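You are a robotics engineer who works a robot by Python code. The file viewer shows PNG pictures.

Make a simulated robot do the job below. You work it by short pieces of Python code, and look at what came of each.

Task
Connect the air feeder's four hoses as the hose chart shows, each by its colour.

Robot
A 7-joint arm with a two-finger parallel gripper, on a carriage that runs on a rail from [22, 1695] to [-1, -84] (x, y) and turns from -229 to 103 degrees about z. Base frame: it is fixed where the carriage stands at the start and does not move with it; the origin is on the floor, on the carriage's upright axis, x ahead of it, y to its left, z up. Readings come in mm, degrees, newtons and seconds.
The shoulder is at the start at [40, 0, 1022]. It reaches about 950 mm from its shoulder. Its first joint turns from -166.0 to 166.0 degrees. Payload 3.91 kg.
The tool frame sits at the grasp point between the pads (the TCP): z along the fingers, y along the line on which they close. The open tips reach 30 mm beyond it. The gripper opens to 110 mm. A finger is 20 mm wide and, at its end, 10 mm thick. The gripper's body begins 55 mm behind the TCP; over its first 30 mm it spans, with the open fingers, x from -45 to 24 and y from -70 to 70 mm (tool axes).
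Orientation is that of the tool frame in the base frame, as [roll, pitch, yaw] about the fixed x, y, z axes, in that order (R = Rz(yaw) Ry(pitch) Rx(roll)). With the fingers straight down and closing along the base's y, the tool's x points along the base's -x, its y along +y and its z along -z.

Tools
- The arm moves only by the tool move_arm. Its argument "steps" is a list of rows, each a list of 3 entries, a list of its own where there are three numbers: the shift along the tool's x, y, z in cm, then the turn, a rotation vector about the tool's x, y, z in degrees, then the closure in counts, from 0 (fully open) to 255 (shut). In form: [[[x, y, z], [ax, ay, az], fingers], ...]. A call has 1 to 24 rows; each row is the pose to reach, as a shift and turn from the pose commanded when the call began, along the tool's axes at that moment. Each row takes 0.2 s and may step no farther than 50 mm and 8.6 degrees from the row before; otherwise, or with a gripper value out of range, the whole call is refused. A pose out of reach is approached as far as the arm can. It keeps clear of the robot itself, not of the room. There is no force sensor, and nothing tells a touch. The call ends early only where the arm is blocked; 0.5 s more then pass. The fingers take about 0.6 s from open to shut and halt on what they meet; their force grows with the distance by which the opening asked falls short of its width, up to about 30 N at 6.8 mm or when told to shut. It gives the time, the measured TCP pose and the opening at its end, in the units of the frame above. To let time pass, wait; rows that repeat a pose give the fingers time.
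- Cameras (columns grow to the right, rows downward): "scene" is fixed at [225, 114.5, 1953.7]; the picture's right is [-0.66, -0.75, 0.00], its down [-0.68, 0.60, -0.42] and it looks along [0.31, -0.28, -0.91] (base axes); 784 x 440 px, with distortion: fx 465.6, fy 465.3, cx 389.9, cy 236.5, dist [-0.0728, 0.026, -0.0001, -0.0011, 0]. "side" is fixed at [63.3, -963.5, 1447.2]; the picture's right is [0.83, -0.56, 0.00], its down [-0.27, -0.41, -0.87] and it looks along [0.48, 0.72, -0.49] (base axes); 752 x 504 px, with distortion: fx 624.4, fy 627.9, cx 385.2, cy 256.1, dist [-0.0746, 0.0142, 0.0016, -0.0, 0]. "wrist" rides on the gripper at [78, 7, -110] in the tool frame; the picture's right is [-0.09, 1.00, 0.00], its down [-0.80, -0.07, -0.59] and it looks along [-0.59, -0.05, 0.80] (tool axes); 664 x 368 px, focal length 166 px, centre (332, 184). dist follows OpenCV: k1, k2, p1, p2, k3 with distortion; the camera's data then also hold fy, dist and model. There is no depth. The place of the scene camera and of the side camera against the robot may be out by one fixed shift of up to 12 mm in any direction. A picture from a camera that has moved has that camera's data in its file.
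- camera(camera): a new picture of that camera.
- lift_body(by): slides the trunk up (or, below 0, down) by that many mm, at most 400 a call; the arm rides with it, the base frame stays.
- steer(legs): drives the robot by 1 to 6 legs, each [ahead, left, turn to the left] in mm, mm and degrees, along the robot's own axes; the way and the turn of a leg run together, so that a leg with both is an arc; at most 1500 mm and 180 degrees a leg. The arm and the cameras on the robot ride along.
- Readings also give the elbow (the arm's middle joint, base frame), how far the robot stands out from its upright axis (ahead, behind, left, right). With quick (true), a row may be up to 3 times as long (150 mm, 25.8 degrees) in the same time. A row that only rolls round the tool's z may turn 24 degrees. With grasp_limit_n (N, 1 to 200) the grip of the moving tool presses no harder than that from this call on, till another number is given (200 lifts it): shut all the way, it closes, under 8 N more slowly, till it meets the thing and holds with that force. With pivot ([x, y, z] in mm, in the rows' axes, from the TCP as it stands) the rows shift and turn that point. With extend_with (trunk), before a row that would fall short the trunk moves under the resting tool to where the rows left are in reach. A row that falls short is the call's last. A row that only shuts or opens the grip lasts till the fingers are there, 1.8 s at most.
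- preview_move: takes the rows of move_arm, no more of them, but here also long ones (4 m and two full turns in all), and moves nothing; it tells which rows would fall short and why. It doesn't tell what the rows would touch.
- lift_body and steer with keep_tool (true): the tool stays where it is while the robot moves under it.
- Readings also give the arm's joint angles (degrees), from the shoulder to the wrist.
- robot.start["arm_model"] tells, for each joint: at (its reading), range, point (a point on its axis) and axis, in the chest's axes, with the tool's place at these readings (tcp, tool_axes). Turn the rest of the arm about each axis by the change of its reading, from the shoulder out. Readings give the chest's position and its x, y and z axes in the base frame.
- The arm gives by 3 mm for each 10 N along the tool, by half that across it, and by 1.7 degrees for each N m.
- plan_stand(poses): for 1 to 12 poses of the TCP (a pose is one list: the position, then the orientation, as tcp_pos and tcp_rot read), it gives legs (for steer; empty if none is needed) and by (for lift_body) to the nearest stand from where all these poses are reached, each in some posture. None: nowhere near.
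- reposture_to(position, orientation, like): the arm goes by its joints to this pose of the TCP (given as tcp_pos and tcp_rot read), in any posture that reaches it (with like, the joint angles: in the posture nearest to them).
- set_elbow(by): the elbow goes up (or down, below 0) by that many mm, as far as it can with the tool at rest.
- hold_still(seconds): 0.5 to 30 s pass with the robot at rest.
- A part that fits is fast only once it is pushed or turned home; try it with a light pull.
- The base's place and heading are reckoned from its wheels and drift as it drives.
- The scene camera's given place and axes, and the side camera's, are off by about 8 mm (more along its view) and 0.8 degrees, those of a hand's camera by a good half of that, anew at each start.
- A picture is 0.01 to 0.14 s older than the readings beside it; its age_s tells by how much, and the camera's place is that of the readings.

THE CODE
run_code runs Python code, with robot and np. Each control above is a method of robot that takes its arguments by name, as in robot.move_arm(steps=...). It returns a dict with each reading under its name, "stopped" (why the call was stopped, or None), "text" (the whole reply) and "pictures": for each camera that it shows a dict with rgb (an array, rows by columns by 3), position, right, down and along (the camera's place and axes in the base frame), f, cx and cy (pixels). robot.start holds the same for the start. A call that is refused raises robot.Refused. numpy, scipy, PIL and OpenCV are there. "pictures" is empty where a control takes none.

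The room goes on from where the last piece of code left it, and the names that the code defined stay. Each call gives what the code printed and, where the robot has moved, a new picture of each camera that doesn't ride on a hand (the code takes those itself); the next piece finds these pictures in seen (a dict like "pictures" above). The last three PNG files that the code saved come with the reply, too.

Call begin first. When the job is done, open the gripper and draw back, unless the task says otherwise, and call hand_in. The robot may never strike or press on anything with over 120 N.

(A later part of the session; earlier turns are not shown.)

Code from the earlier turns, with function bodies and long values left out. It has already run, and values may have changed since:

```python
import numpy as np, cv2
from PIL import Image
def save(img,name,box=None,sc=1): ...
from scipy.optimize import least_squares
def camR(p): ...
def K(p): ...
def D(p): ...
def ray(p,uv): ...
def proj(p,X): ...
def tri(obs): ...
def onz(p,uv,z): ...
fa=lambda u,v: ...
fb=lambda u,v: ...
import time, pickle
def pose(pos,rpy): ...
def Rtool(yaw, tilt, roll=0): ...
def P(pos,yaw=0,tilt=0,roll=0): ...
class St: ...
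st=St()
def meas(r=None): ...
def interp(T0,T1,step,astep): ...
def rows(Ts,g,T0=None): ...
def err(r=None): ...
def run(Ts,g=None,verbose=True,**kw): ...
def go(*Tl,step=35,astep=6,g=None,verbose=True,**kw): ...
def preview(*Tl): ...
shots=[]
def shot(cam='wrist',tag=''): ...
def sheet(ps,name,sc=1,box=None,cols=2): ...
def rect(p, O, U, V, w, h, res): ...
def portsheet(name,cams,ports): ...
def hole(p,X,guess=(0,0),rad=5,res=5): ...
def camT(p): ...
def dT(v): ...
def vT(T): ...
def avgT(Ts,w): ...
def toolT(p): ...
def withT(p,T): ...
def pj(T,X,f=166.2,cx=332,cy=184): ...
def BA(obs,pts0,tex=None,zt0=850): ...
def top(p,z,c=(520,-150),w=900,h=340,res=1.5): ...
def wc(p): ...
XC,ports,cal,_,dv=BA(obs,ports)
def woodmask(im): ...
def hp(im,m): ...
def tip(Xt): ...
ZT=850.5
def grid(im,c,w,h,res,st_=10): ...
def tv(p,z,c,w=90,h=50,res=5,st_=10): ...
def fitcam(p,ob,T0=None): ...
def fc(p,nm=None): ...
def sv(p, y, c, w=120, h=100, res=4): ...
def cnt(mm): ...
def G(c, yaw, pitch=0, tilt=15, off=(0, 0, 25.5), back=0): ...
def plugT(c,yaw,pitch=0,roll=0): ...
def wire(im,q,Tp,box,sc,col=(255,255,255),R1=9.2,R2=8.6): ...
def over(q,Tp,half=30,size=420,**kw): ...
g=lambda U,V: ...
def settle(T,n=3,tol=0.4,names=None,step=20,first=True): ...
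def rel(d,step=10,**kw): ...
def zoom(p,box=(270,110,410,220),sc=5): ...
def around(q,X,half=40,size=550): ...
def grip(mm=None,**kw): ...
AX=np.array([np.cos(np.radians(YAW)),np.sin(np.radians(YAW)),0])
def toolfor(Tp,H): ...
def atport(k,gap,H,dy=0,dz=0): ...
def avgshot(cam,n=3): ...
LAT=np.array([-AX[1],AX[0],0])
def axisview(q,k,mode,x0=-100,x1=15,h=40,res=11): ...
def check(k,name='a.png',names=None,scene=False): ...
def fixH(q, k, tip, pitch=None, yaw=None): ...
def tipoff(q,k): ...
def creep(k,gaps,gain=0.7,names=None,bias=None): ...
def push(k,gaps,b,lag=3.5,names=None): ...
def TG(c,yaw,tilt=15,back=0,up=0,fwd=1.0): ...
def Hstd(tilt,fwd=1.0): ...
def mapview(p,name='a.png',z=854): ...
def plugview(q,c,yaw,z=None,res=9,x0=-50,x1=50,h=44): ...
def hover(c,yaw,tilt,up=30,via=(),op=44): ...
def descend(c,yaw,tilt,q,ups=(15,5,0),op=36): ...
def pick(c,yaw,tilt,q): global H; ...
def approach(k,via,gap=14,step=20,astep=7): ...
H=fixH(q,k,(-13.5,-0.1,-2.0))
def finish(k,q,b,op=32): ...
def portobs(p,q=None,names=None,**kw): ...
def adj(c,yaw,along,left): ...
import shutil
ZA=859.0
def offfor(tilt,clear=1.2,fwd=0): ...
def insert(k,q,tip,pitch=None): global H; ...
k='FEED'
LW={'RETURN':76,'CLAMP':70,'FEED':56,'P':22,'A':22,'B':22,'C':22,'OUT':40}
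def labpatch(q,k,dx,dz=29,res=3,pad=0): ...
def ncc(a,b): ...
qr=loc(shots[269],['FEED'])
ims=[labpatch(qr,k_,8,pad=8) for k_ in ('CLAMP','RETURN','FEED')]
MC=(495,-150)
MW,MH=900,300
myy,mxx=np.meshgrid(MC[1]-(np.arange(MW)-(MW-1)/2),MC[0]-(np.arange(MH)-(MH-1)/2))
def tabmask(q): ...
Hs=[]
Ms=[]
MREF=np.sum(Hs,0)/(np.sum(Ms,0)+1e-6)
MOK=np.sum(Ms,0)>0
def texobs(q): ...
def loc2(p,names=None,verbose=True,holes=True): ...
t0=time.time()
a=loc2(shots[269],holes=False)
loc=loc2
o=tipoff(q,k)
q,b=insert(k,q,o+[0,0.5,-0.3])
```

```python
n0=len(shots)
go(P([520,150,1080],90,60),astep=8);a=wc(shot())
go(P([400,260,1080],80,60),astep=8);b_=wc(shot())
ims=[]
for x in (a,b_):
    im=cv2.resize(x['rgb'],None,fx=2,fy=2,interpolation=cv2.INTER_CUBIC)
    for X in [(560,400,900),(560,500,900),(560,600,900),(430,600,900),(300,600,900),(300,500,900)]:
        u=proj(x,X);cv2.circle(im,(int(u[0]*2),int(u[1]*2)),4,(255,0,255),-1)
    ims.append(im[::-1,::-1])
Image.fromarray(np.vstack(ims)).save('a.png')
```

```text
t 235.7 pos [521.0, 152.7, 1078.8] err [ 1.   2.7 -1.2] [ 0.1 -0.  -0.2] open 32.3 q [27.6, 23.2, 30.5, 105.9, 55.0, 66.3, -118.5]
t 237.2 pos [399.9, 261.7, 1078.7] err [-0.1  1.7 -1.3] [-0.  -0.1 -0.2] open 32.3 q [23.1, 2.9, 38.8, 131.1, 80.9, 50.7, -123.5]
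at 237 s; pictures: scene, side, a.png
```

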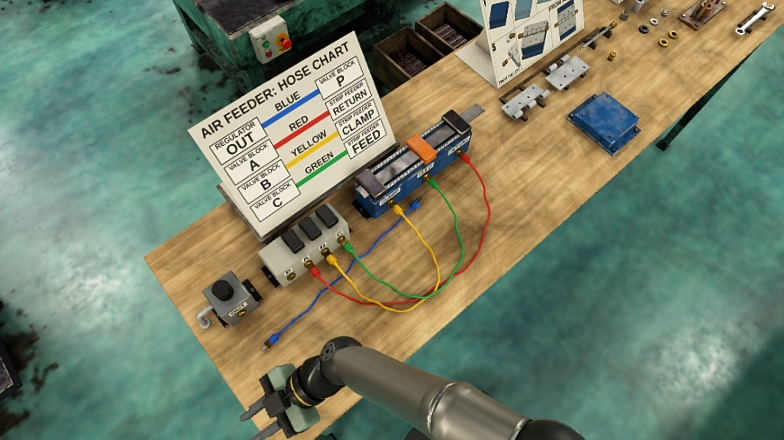

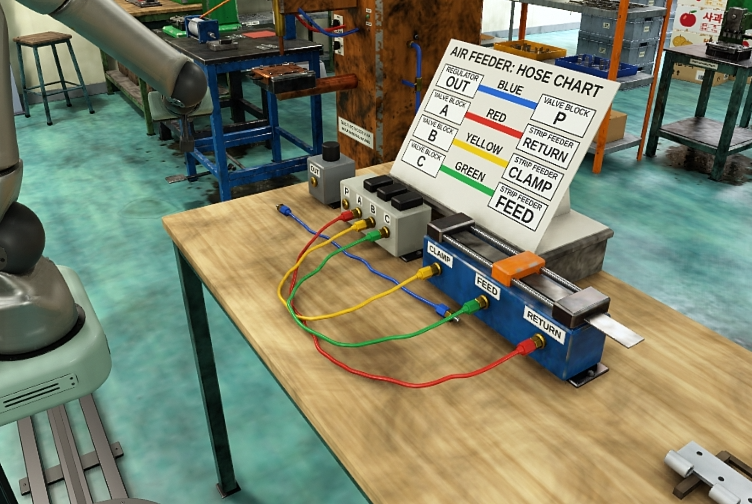

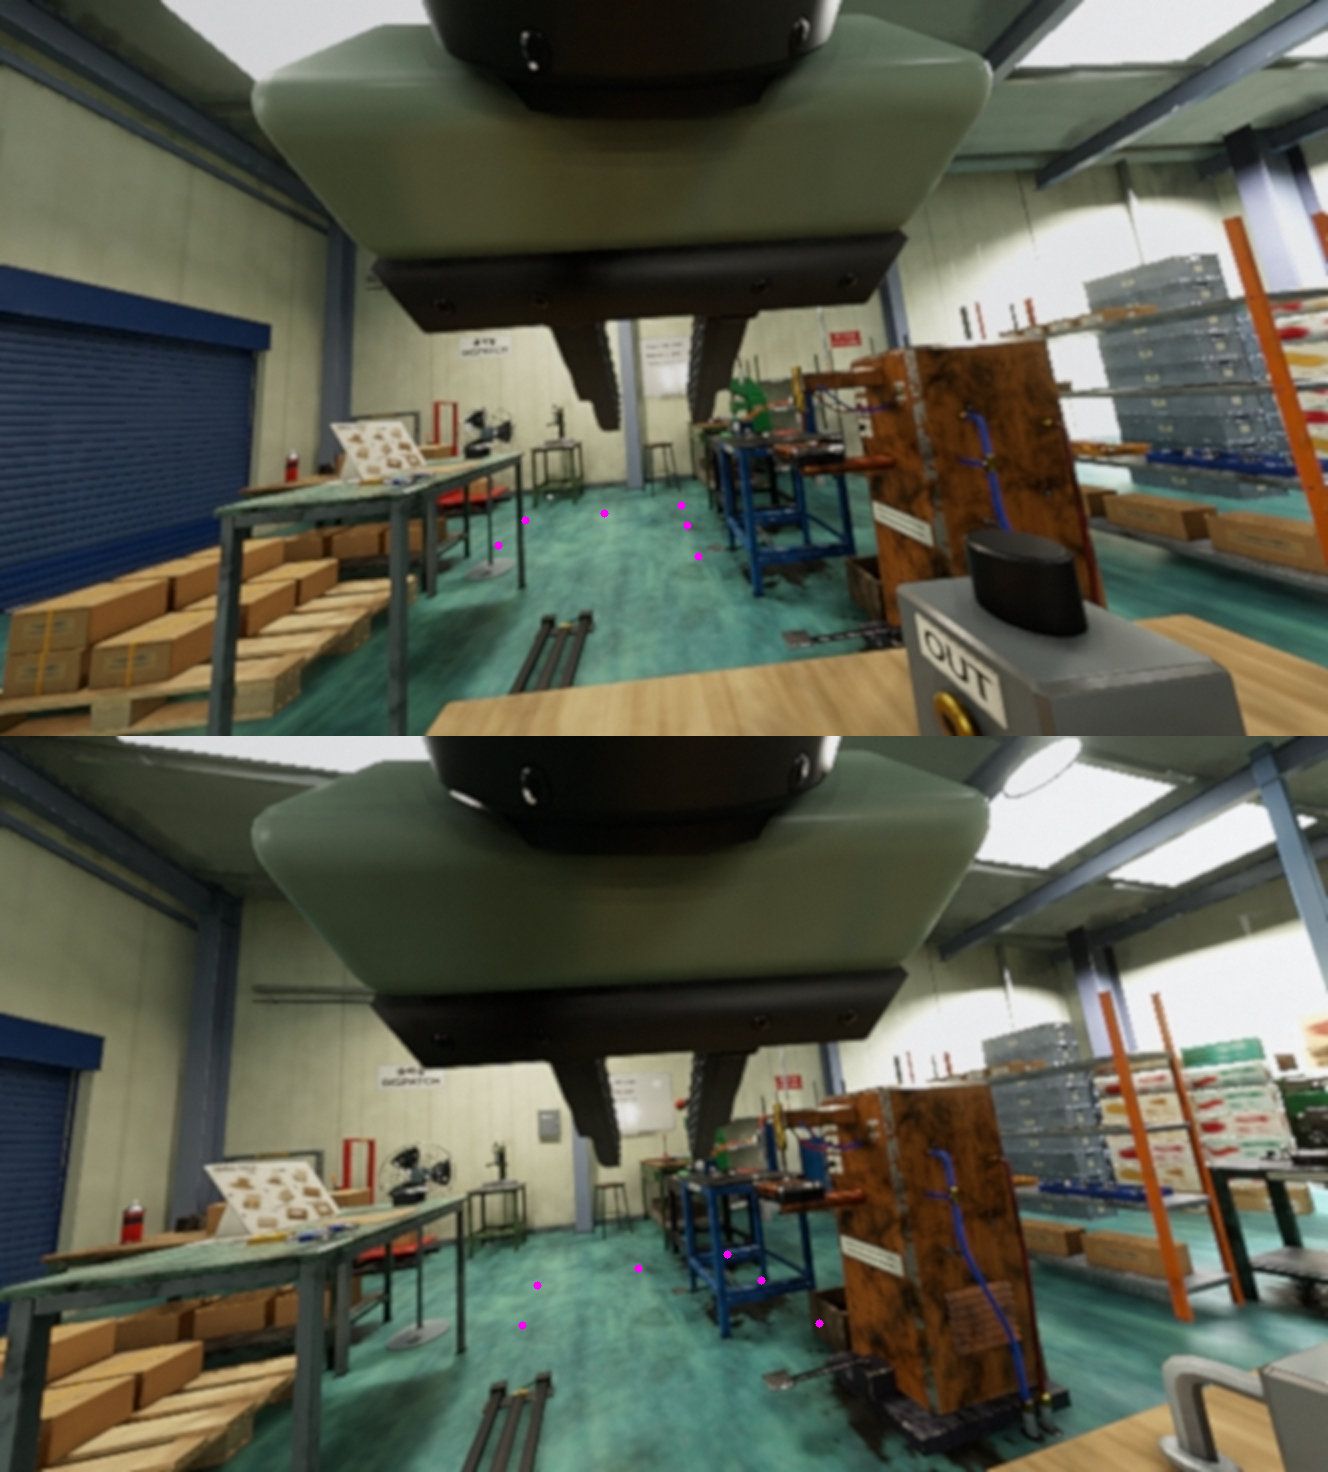

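```python
c=(573,169);yw=94.5;tl=15
q=hover(c,yw,tl,up=40,via=[P([500,190,1050],90,20),TG(c,yw,tl,up=130)])
save(q['rgb'][::-1,::-1],'b.png',None,2)
```

```text
every row is in reach
t 240.1 pos [573.4, 162.0, 921.3] err [-0.2  0.5 -1.9] [-0.1  0.1 -0.3] open 44.1 q [5.7, 36.4, 24.1, 94.6, 1.0, 49.1, -81.0]
297 [] ntex 15 tcp-cmd [ 0.7  0.9 -1.5]
at 240 s; pictures: scene, side, a.png, b.png
```

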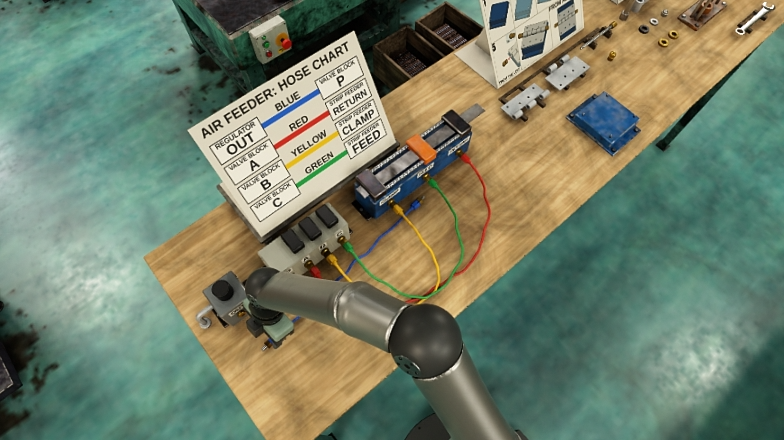

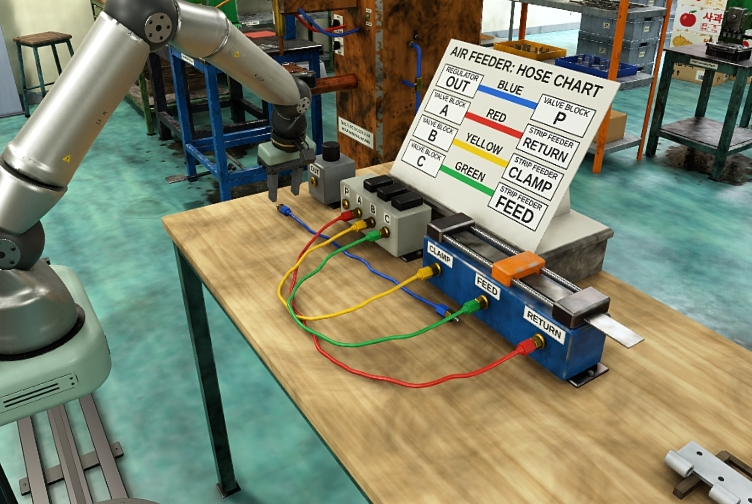

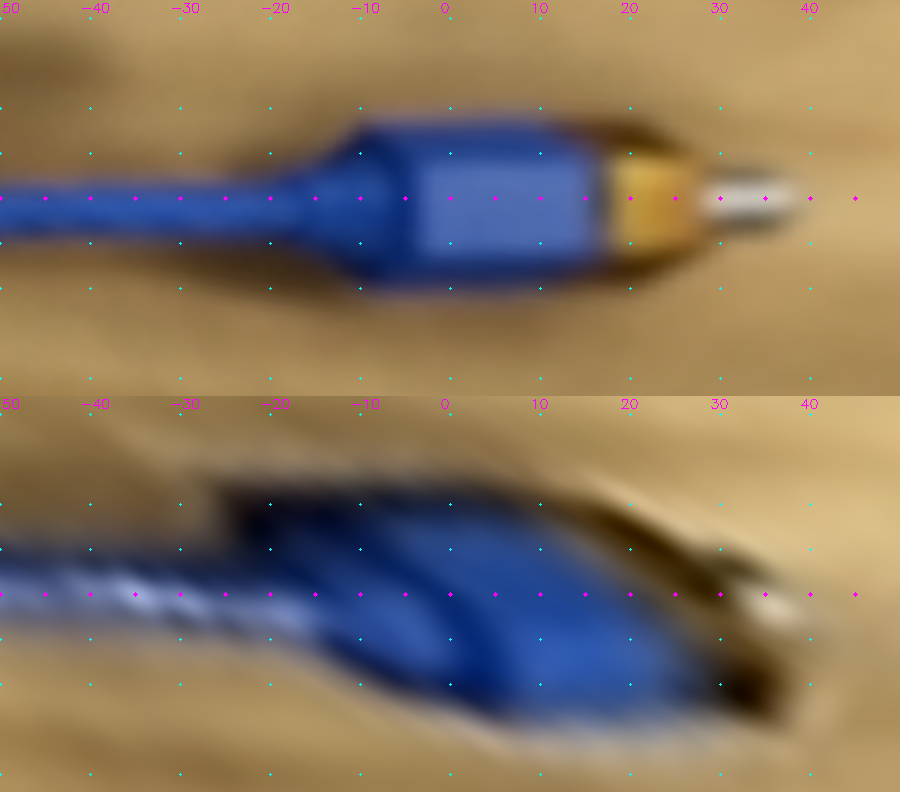

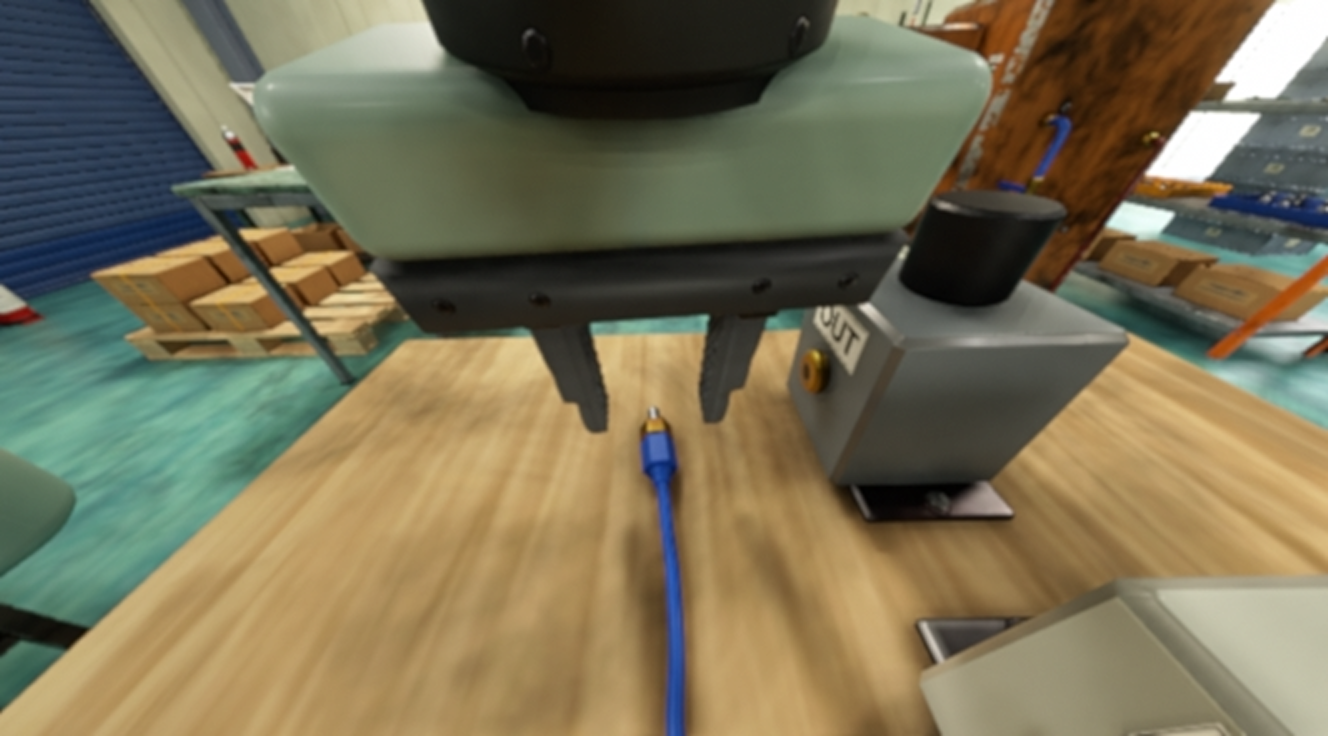

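```python
c=adj(c,yw,-0.5,-0.8);yw=95.2
q=pick(c,yw,tl,q);shutil.copy('a.png','c.png')
def maps(name='b.png'):
    Image.fromarray(np.vstack([mapview(fc(shot('scene')),None,ZA),mapview(fc(shot('side')),None,ZA)])).save(name)
if 15<st.last['opening']<20:
    plan=[toolfor(plugT([568,260,890],93),H),toolfor(plugT([566,370,900],92),H)]
    print(preview(*plan,toolfor(plugT([560,540,920],92),H)))
    go(*plan,step=15);maps()
```

```text
up 15 off [ 2.  -0.4  1.5] bias [-0.5 -0.6  1. ]
up 5 off [ 1.   0.4 -0.7] bias [-1.9 -0.4 -0. ]
up 0 off [ 1.4 -1.1  1.1] bias [-2.6 -0.6  0.4]
off [ 1.2 -1.   0.9]
t 244.2 pos [570.8, 161.5, 881.7] err [-0.2  0.3 -1.1] [-0.1 -0.1 -0. ] open 18.2 q [5.6, 39.7, 23.7, 96.2, -0.1, 44.5, -82.2]
H [-0.8  0.  24.5]
t 245.5 pos [572.7, 161.0, 905.2] err [ 1.7 -0.2 -2.6] [-0.1 -0.1 -0. ] open 18.2 q [6.1, 37.6, 24.3, 95.5, 0.3, 47.3, -82.1]
every row is in reach
t 248.9 pos [567.5, 362.6, 921.3] err [ 1.3 -0.3 -2.1] [ 0.  -0.2 -0.1] open 18.2 q [-17.0, 44.4, 21.6, 78.9, -2.7, 51.0, -58.7]
at 249 s; pictures: scene, side, a.png, c.png, b.png
```

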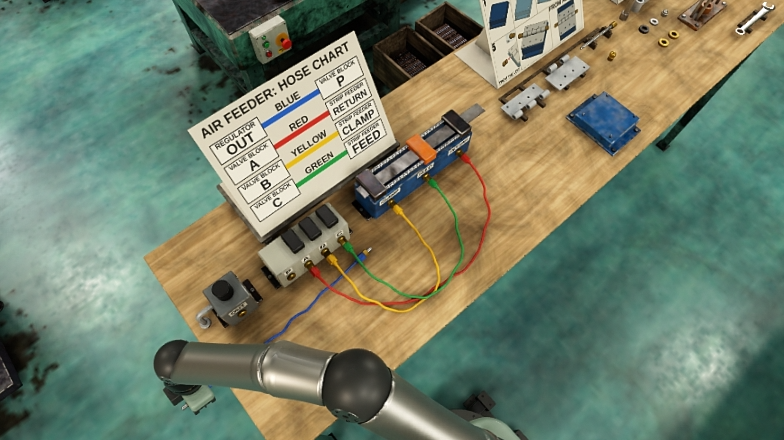

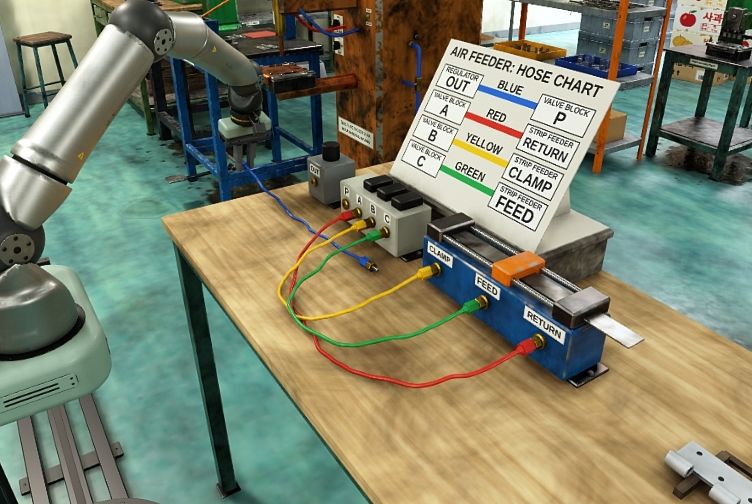

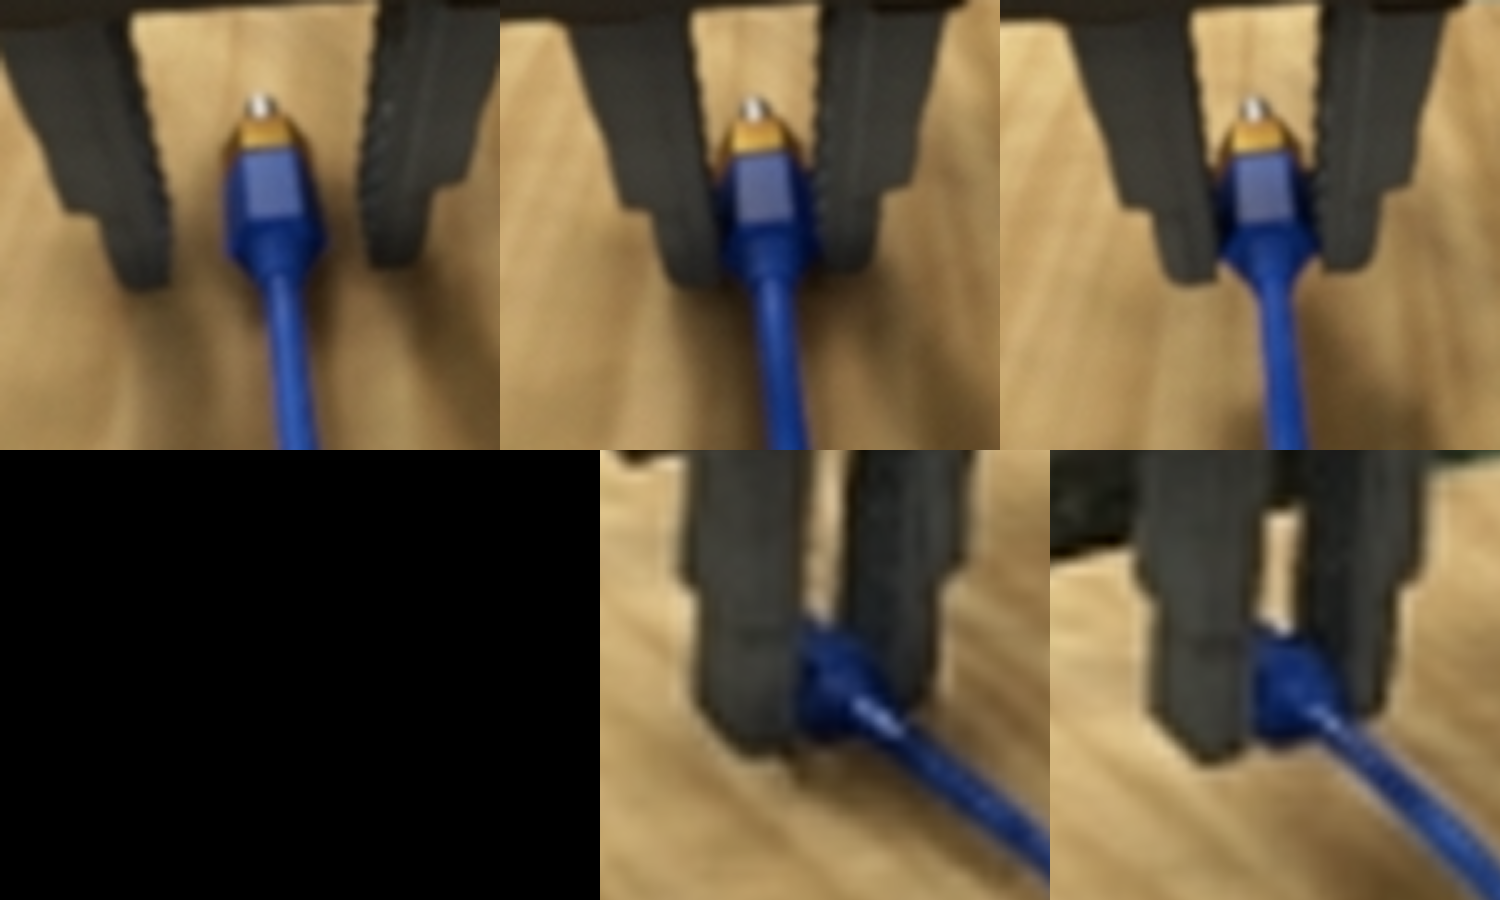

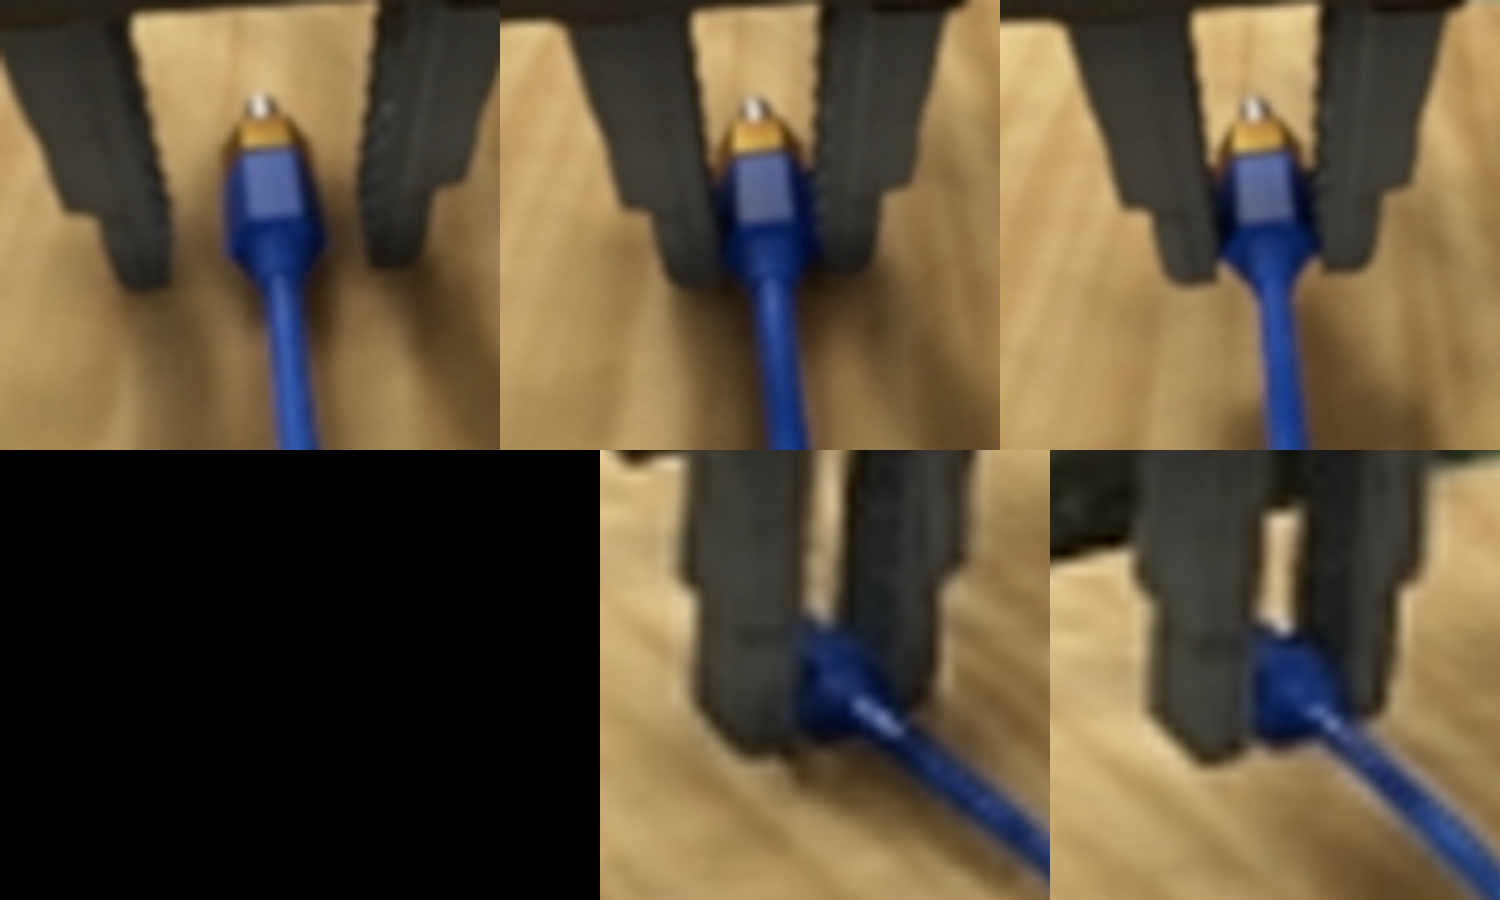

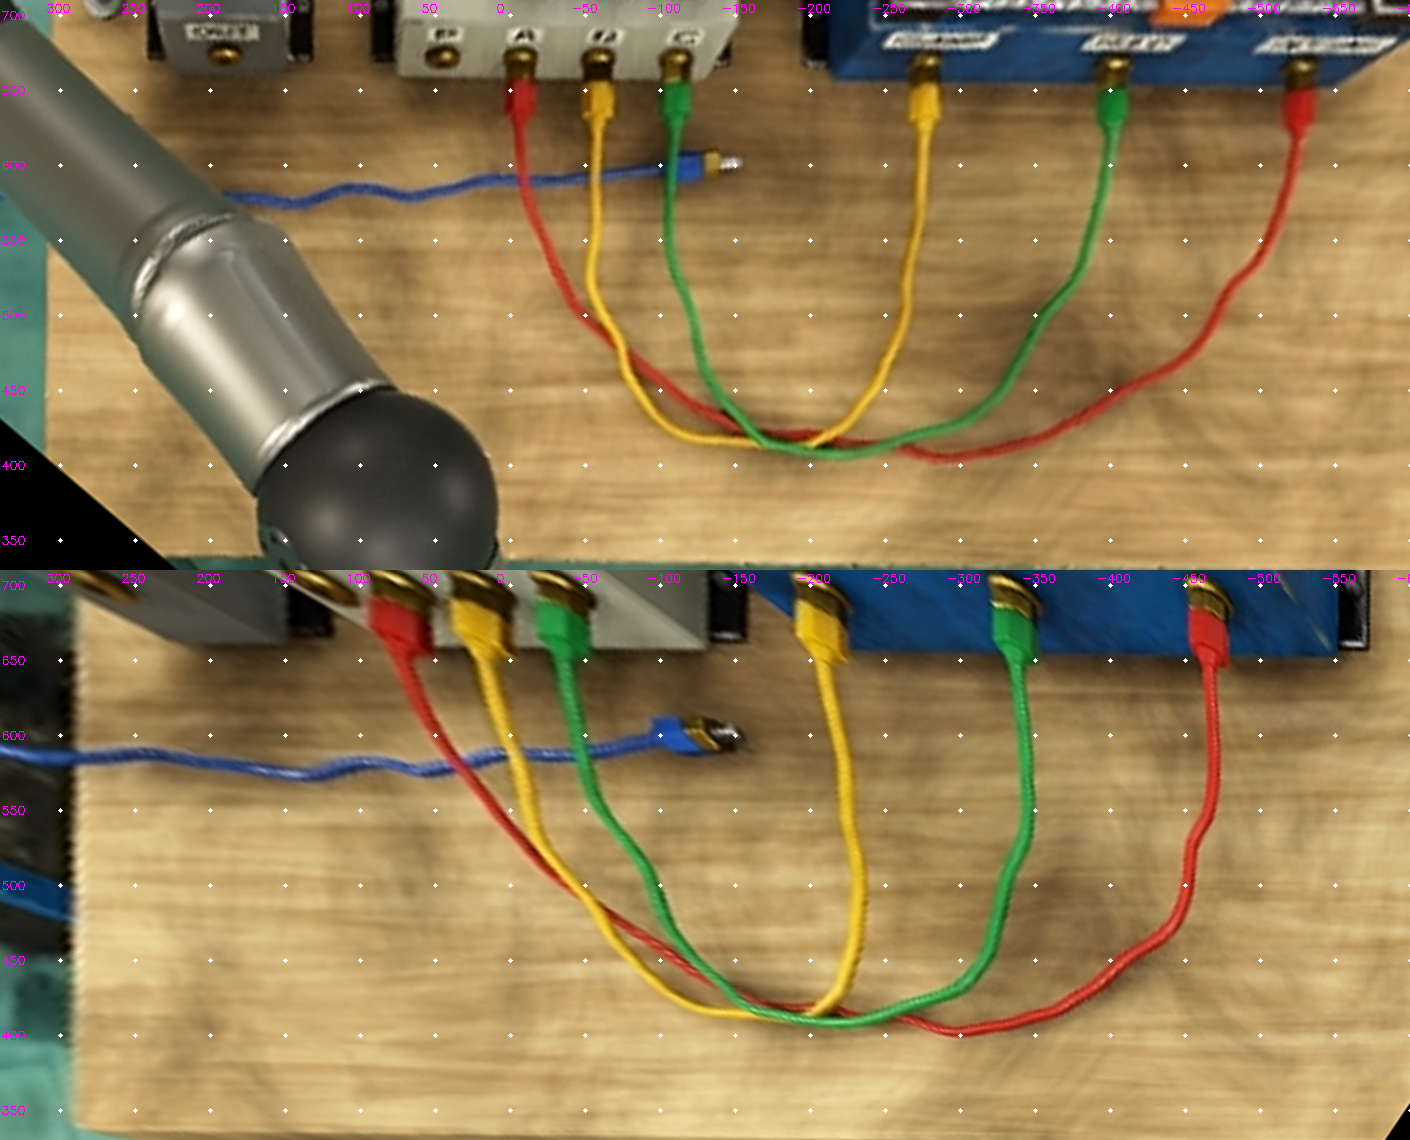

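```python
plan=[toolfor(plugT([555,500,915],94),H),toolfor(plugT([440,510,920],106),H),toolfor(plugT([300,470,920],122),H),toolfor(plugT([250,480,920],127),H)]
print(preview(*plan))
go(*plan,step=15);maps()
```

```text
every row is in reach
t 256.0 pos [255.8, 474.4, 941.6] err [ 1.5  0.1 -1.8] [-0.2 -0.1  0.2] open 18.2 q [-33.1, 30.3, 35.1, 104.6, -5.3, 43.3, -60.2]
at 256 s; pictures: scene, side, b.png
```

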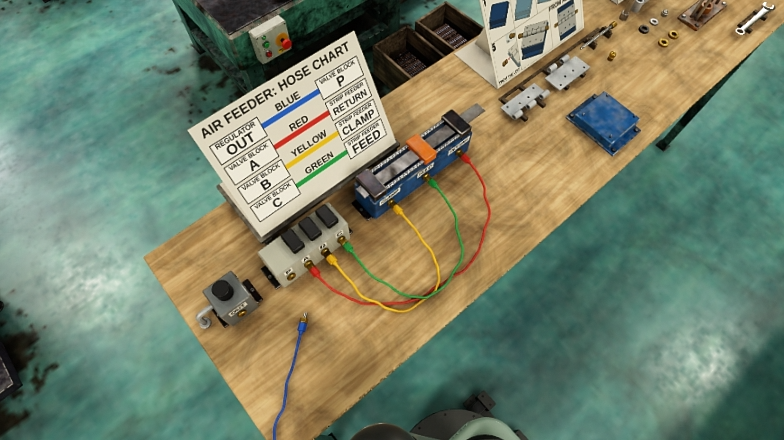

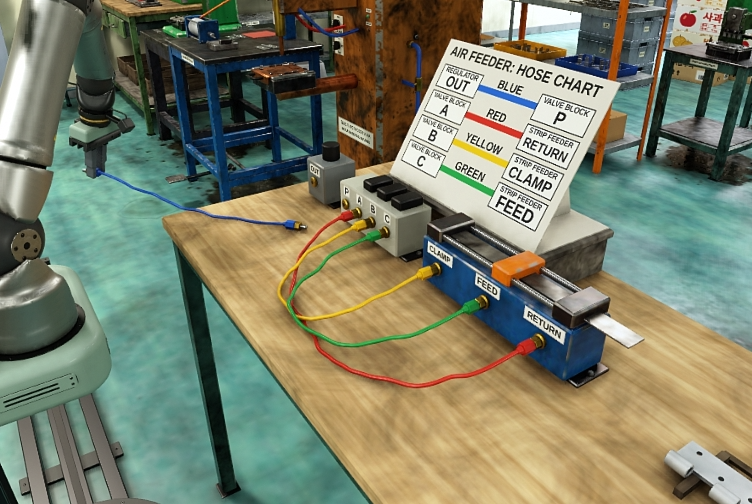

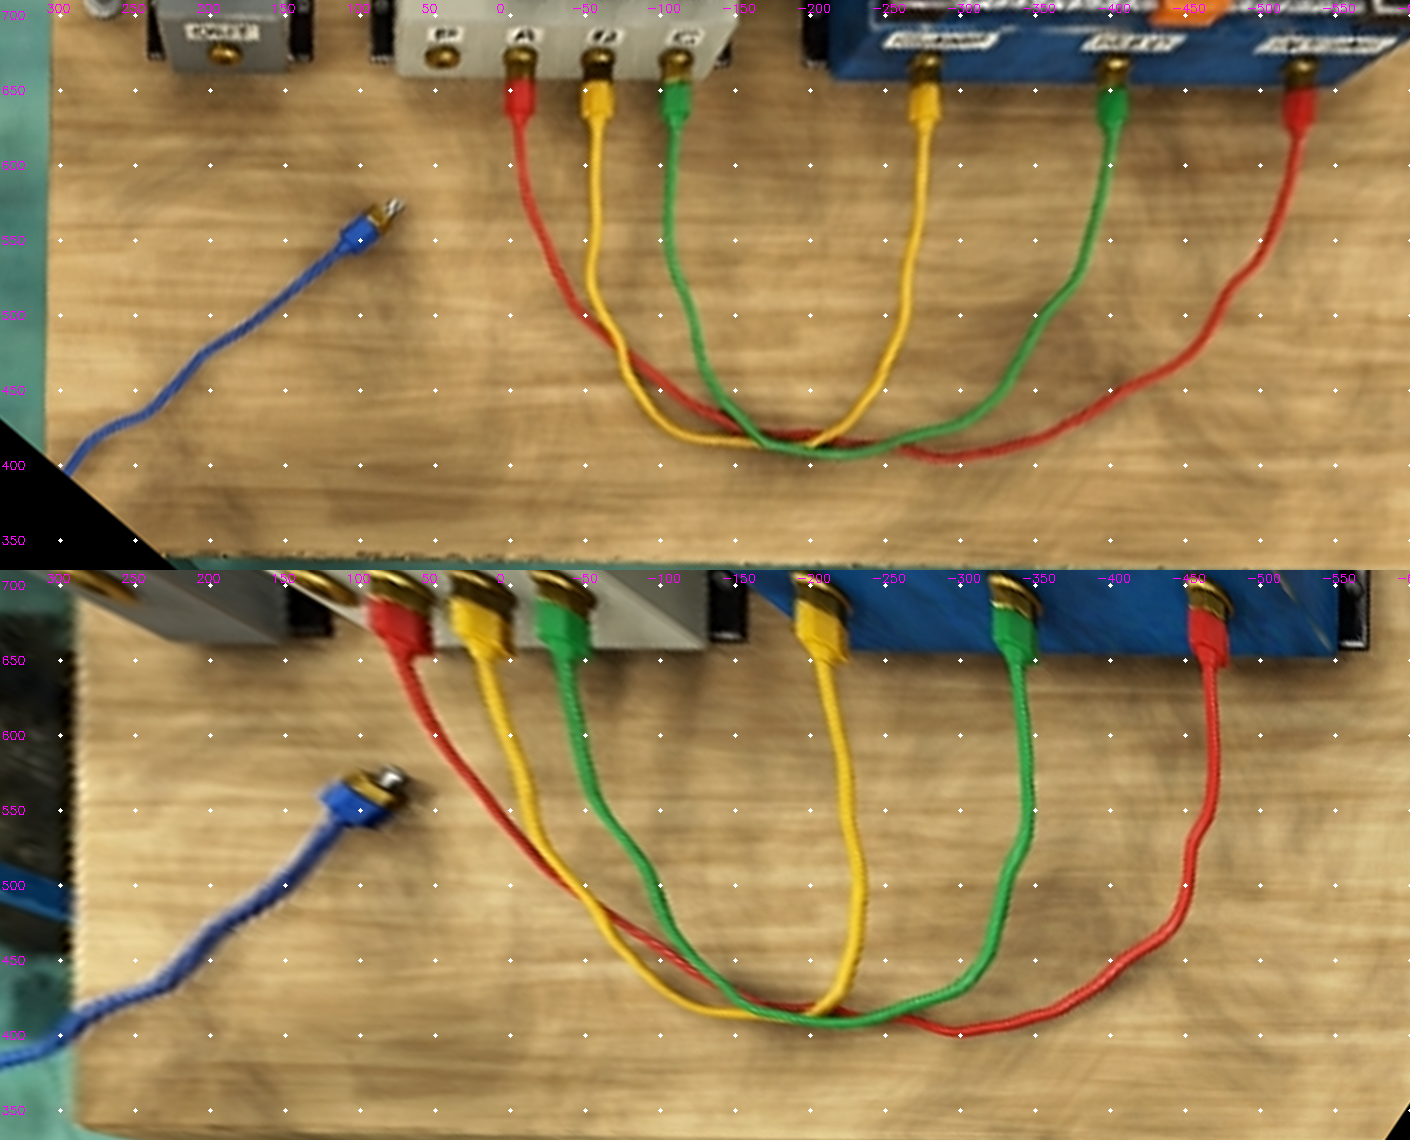

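```python
plan=[toolfor(plugT([330,470,940],90),H),toolfor(plugT([440,420,945],50),H),toolfor(plugT([530,320,935],18),H)]
print(preview(*plan))
go(*plan,step=18,astep=7);maps()
```

```text
every row is in reach
t 260.7 pos [524.8, 317.8, 956.2] err [ 1.6 -0.  -2.2] [ 0.1 -0.2  0. ] open 18.2 q [-39.8, 28.8, -6.8, 97.7, -1.4, 39.1, 17.2]
at 261 s; pictures: scene, side, b.png
```

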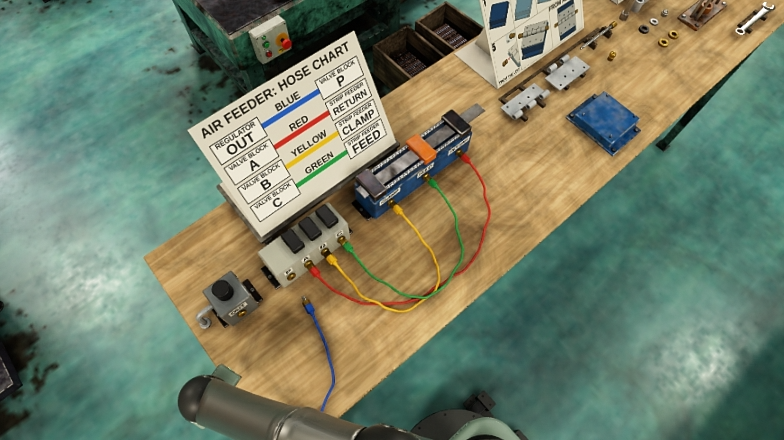

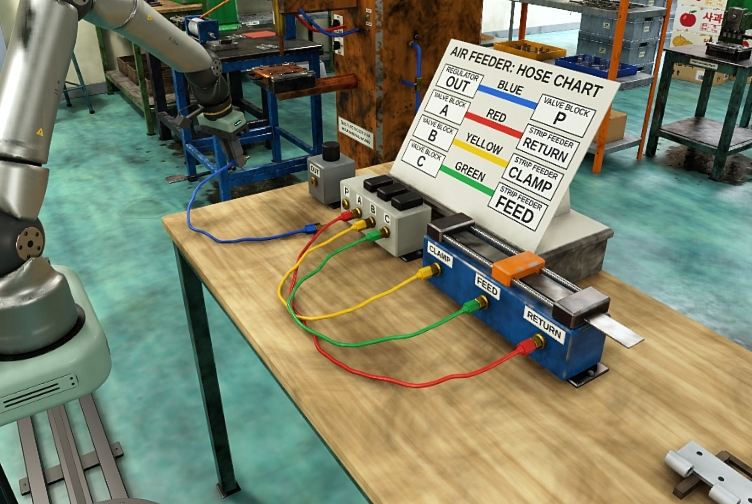

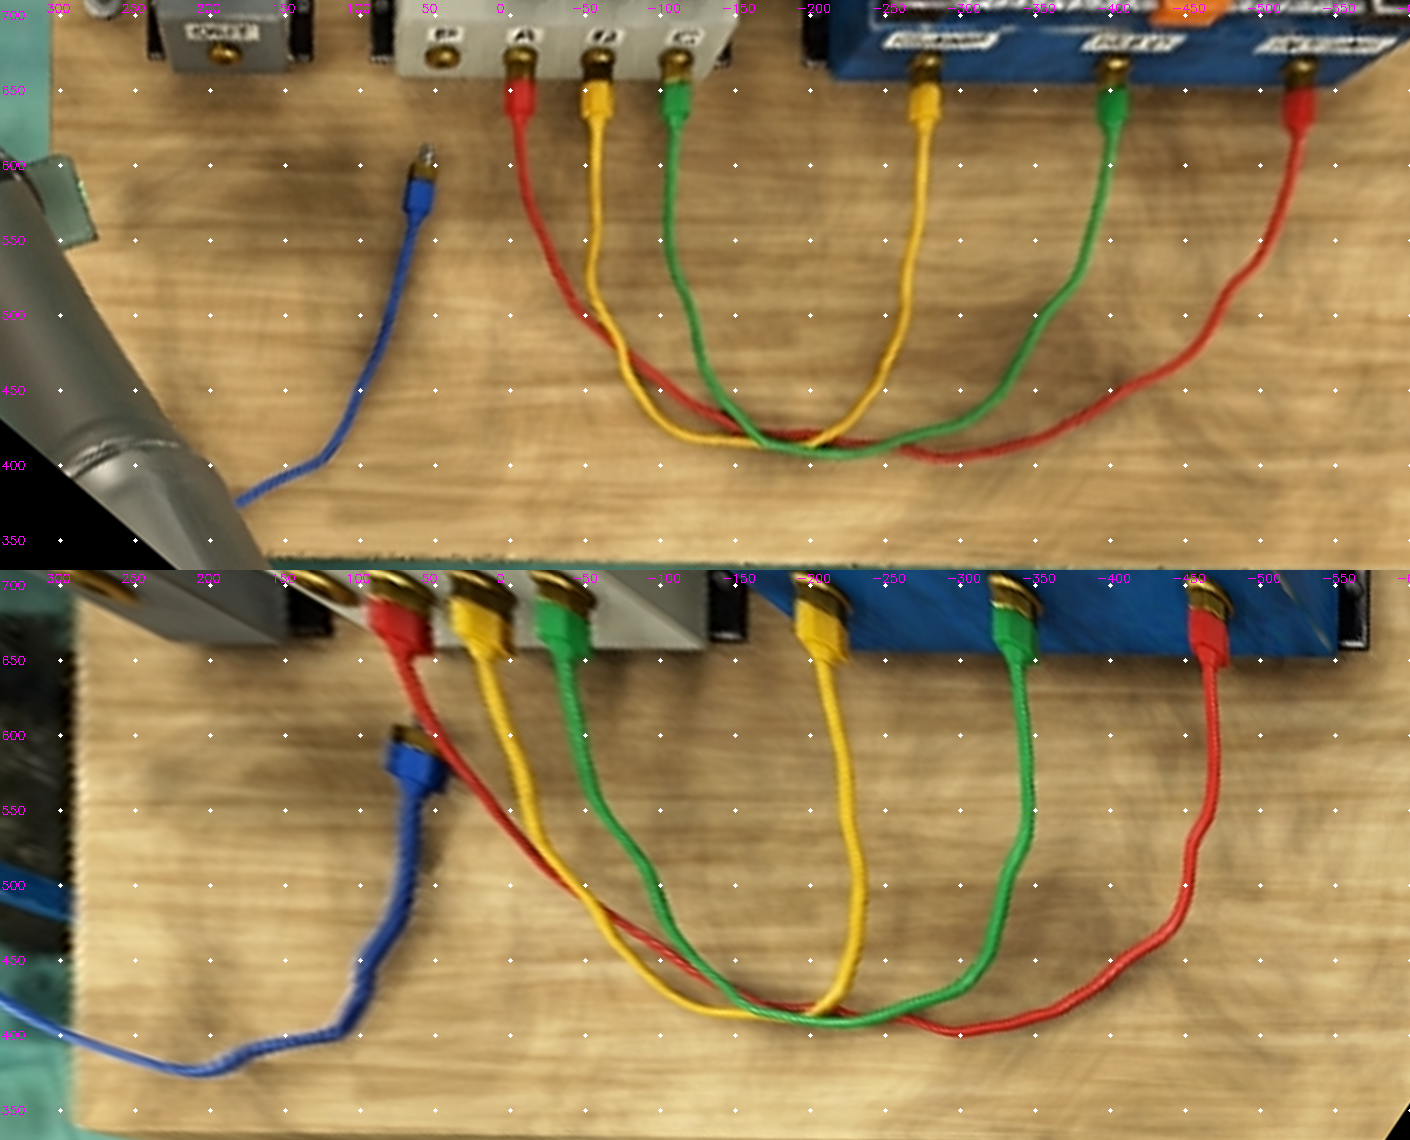

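```python
k='OUT'
q,d=approach(k,[plugT([580,280,965],8),plugT([585,200,965],0),plugT([588,189,925],-0.7)],step=15)
maps()
```

```text
every row is in reach
t 265.0 pos [594.4, 190.5, 921.8] err [-0.5  2.  -2.2] [0.  0.4 0.2] open 18.2 q [-29.4, 33.2, -11.6, 97.1, 1.8, 36.6, 19.6]
313 [] ntex 11 tcp-cmd [-0.5  1.4 -1.8]
model tip along,left,up [-14.6   1.6  -2. ]
at 265 s; pictures: scene, side, a.png, b.png
```

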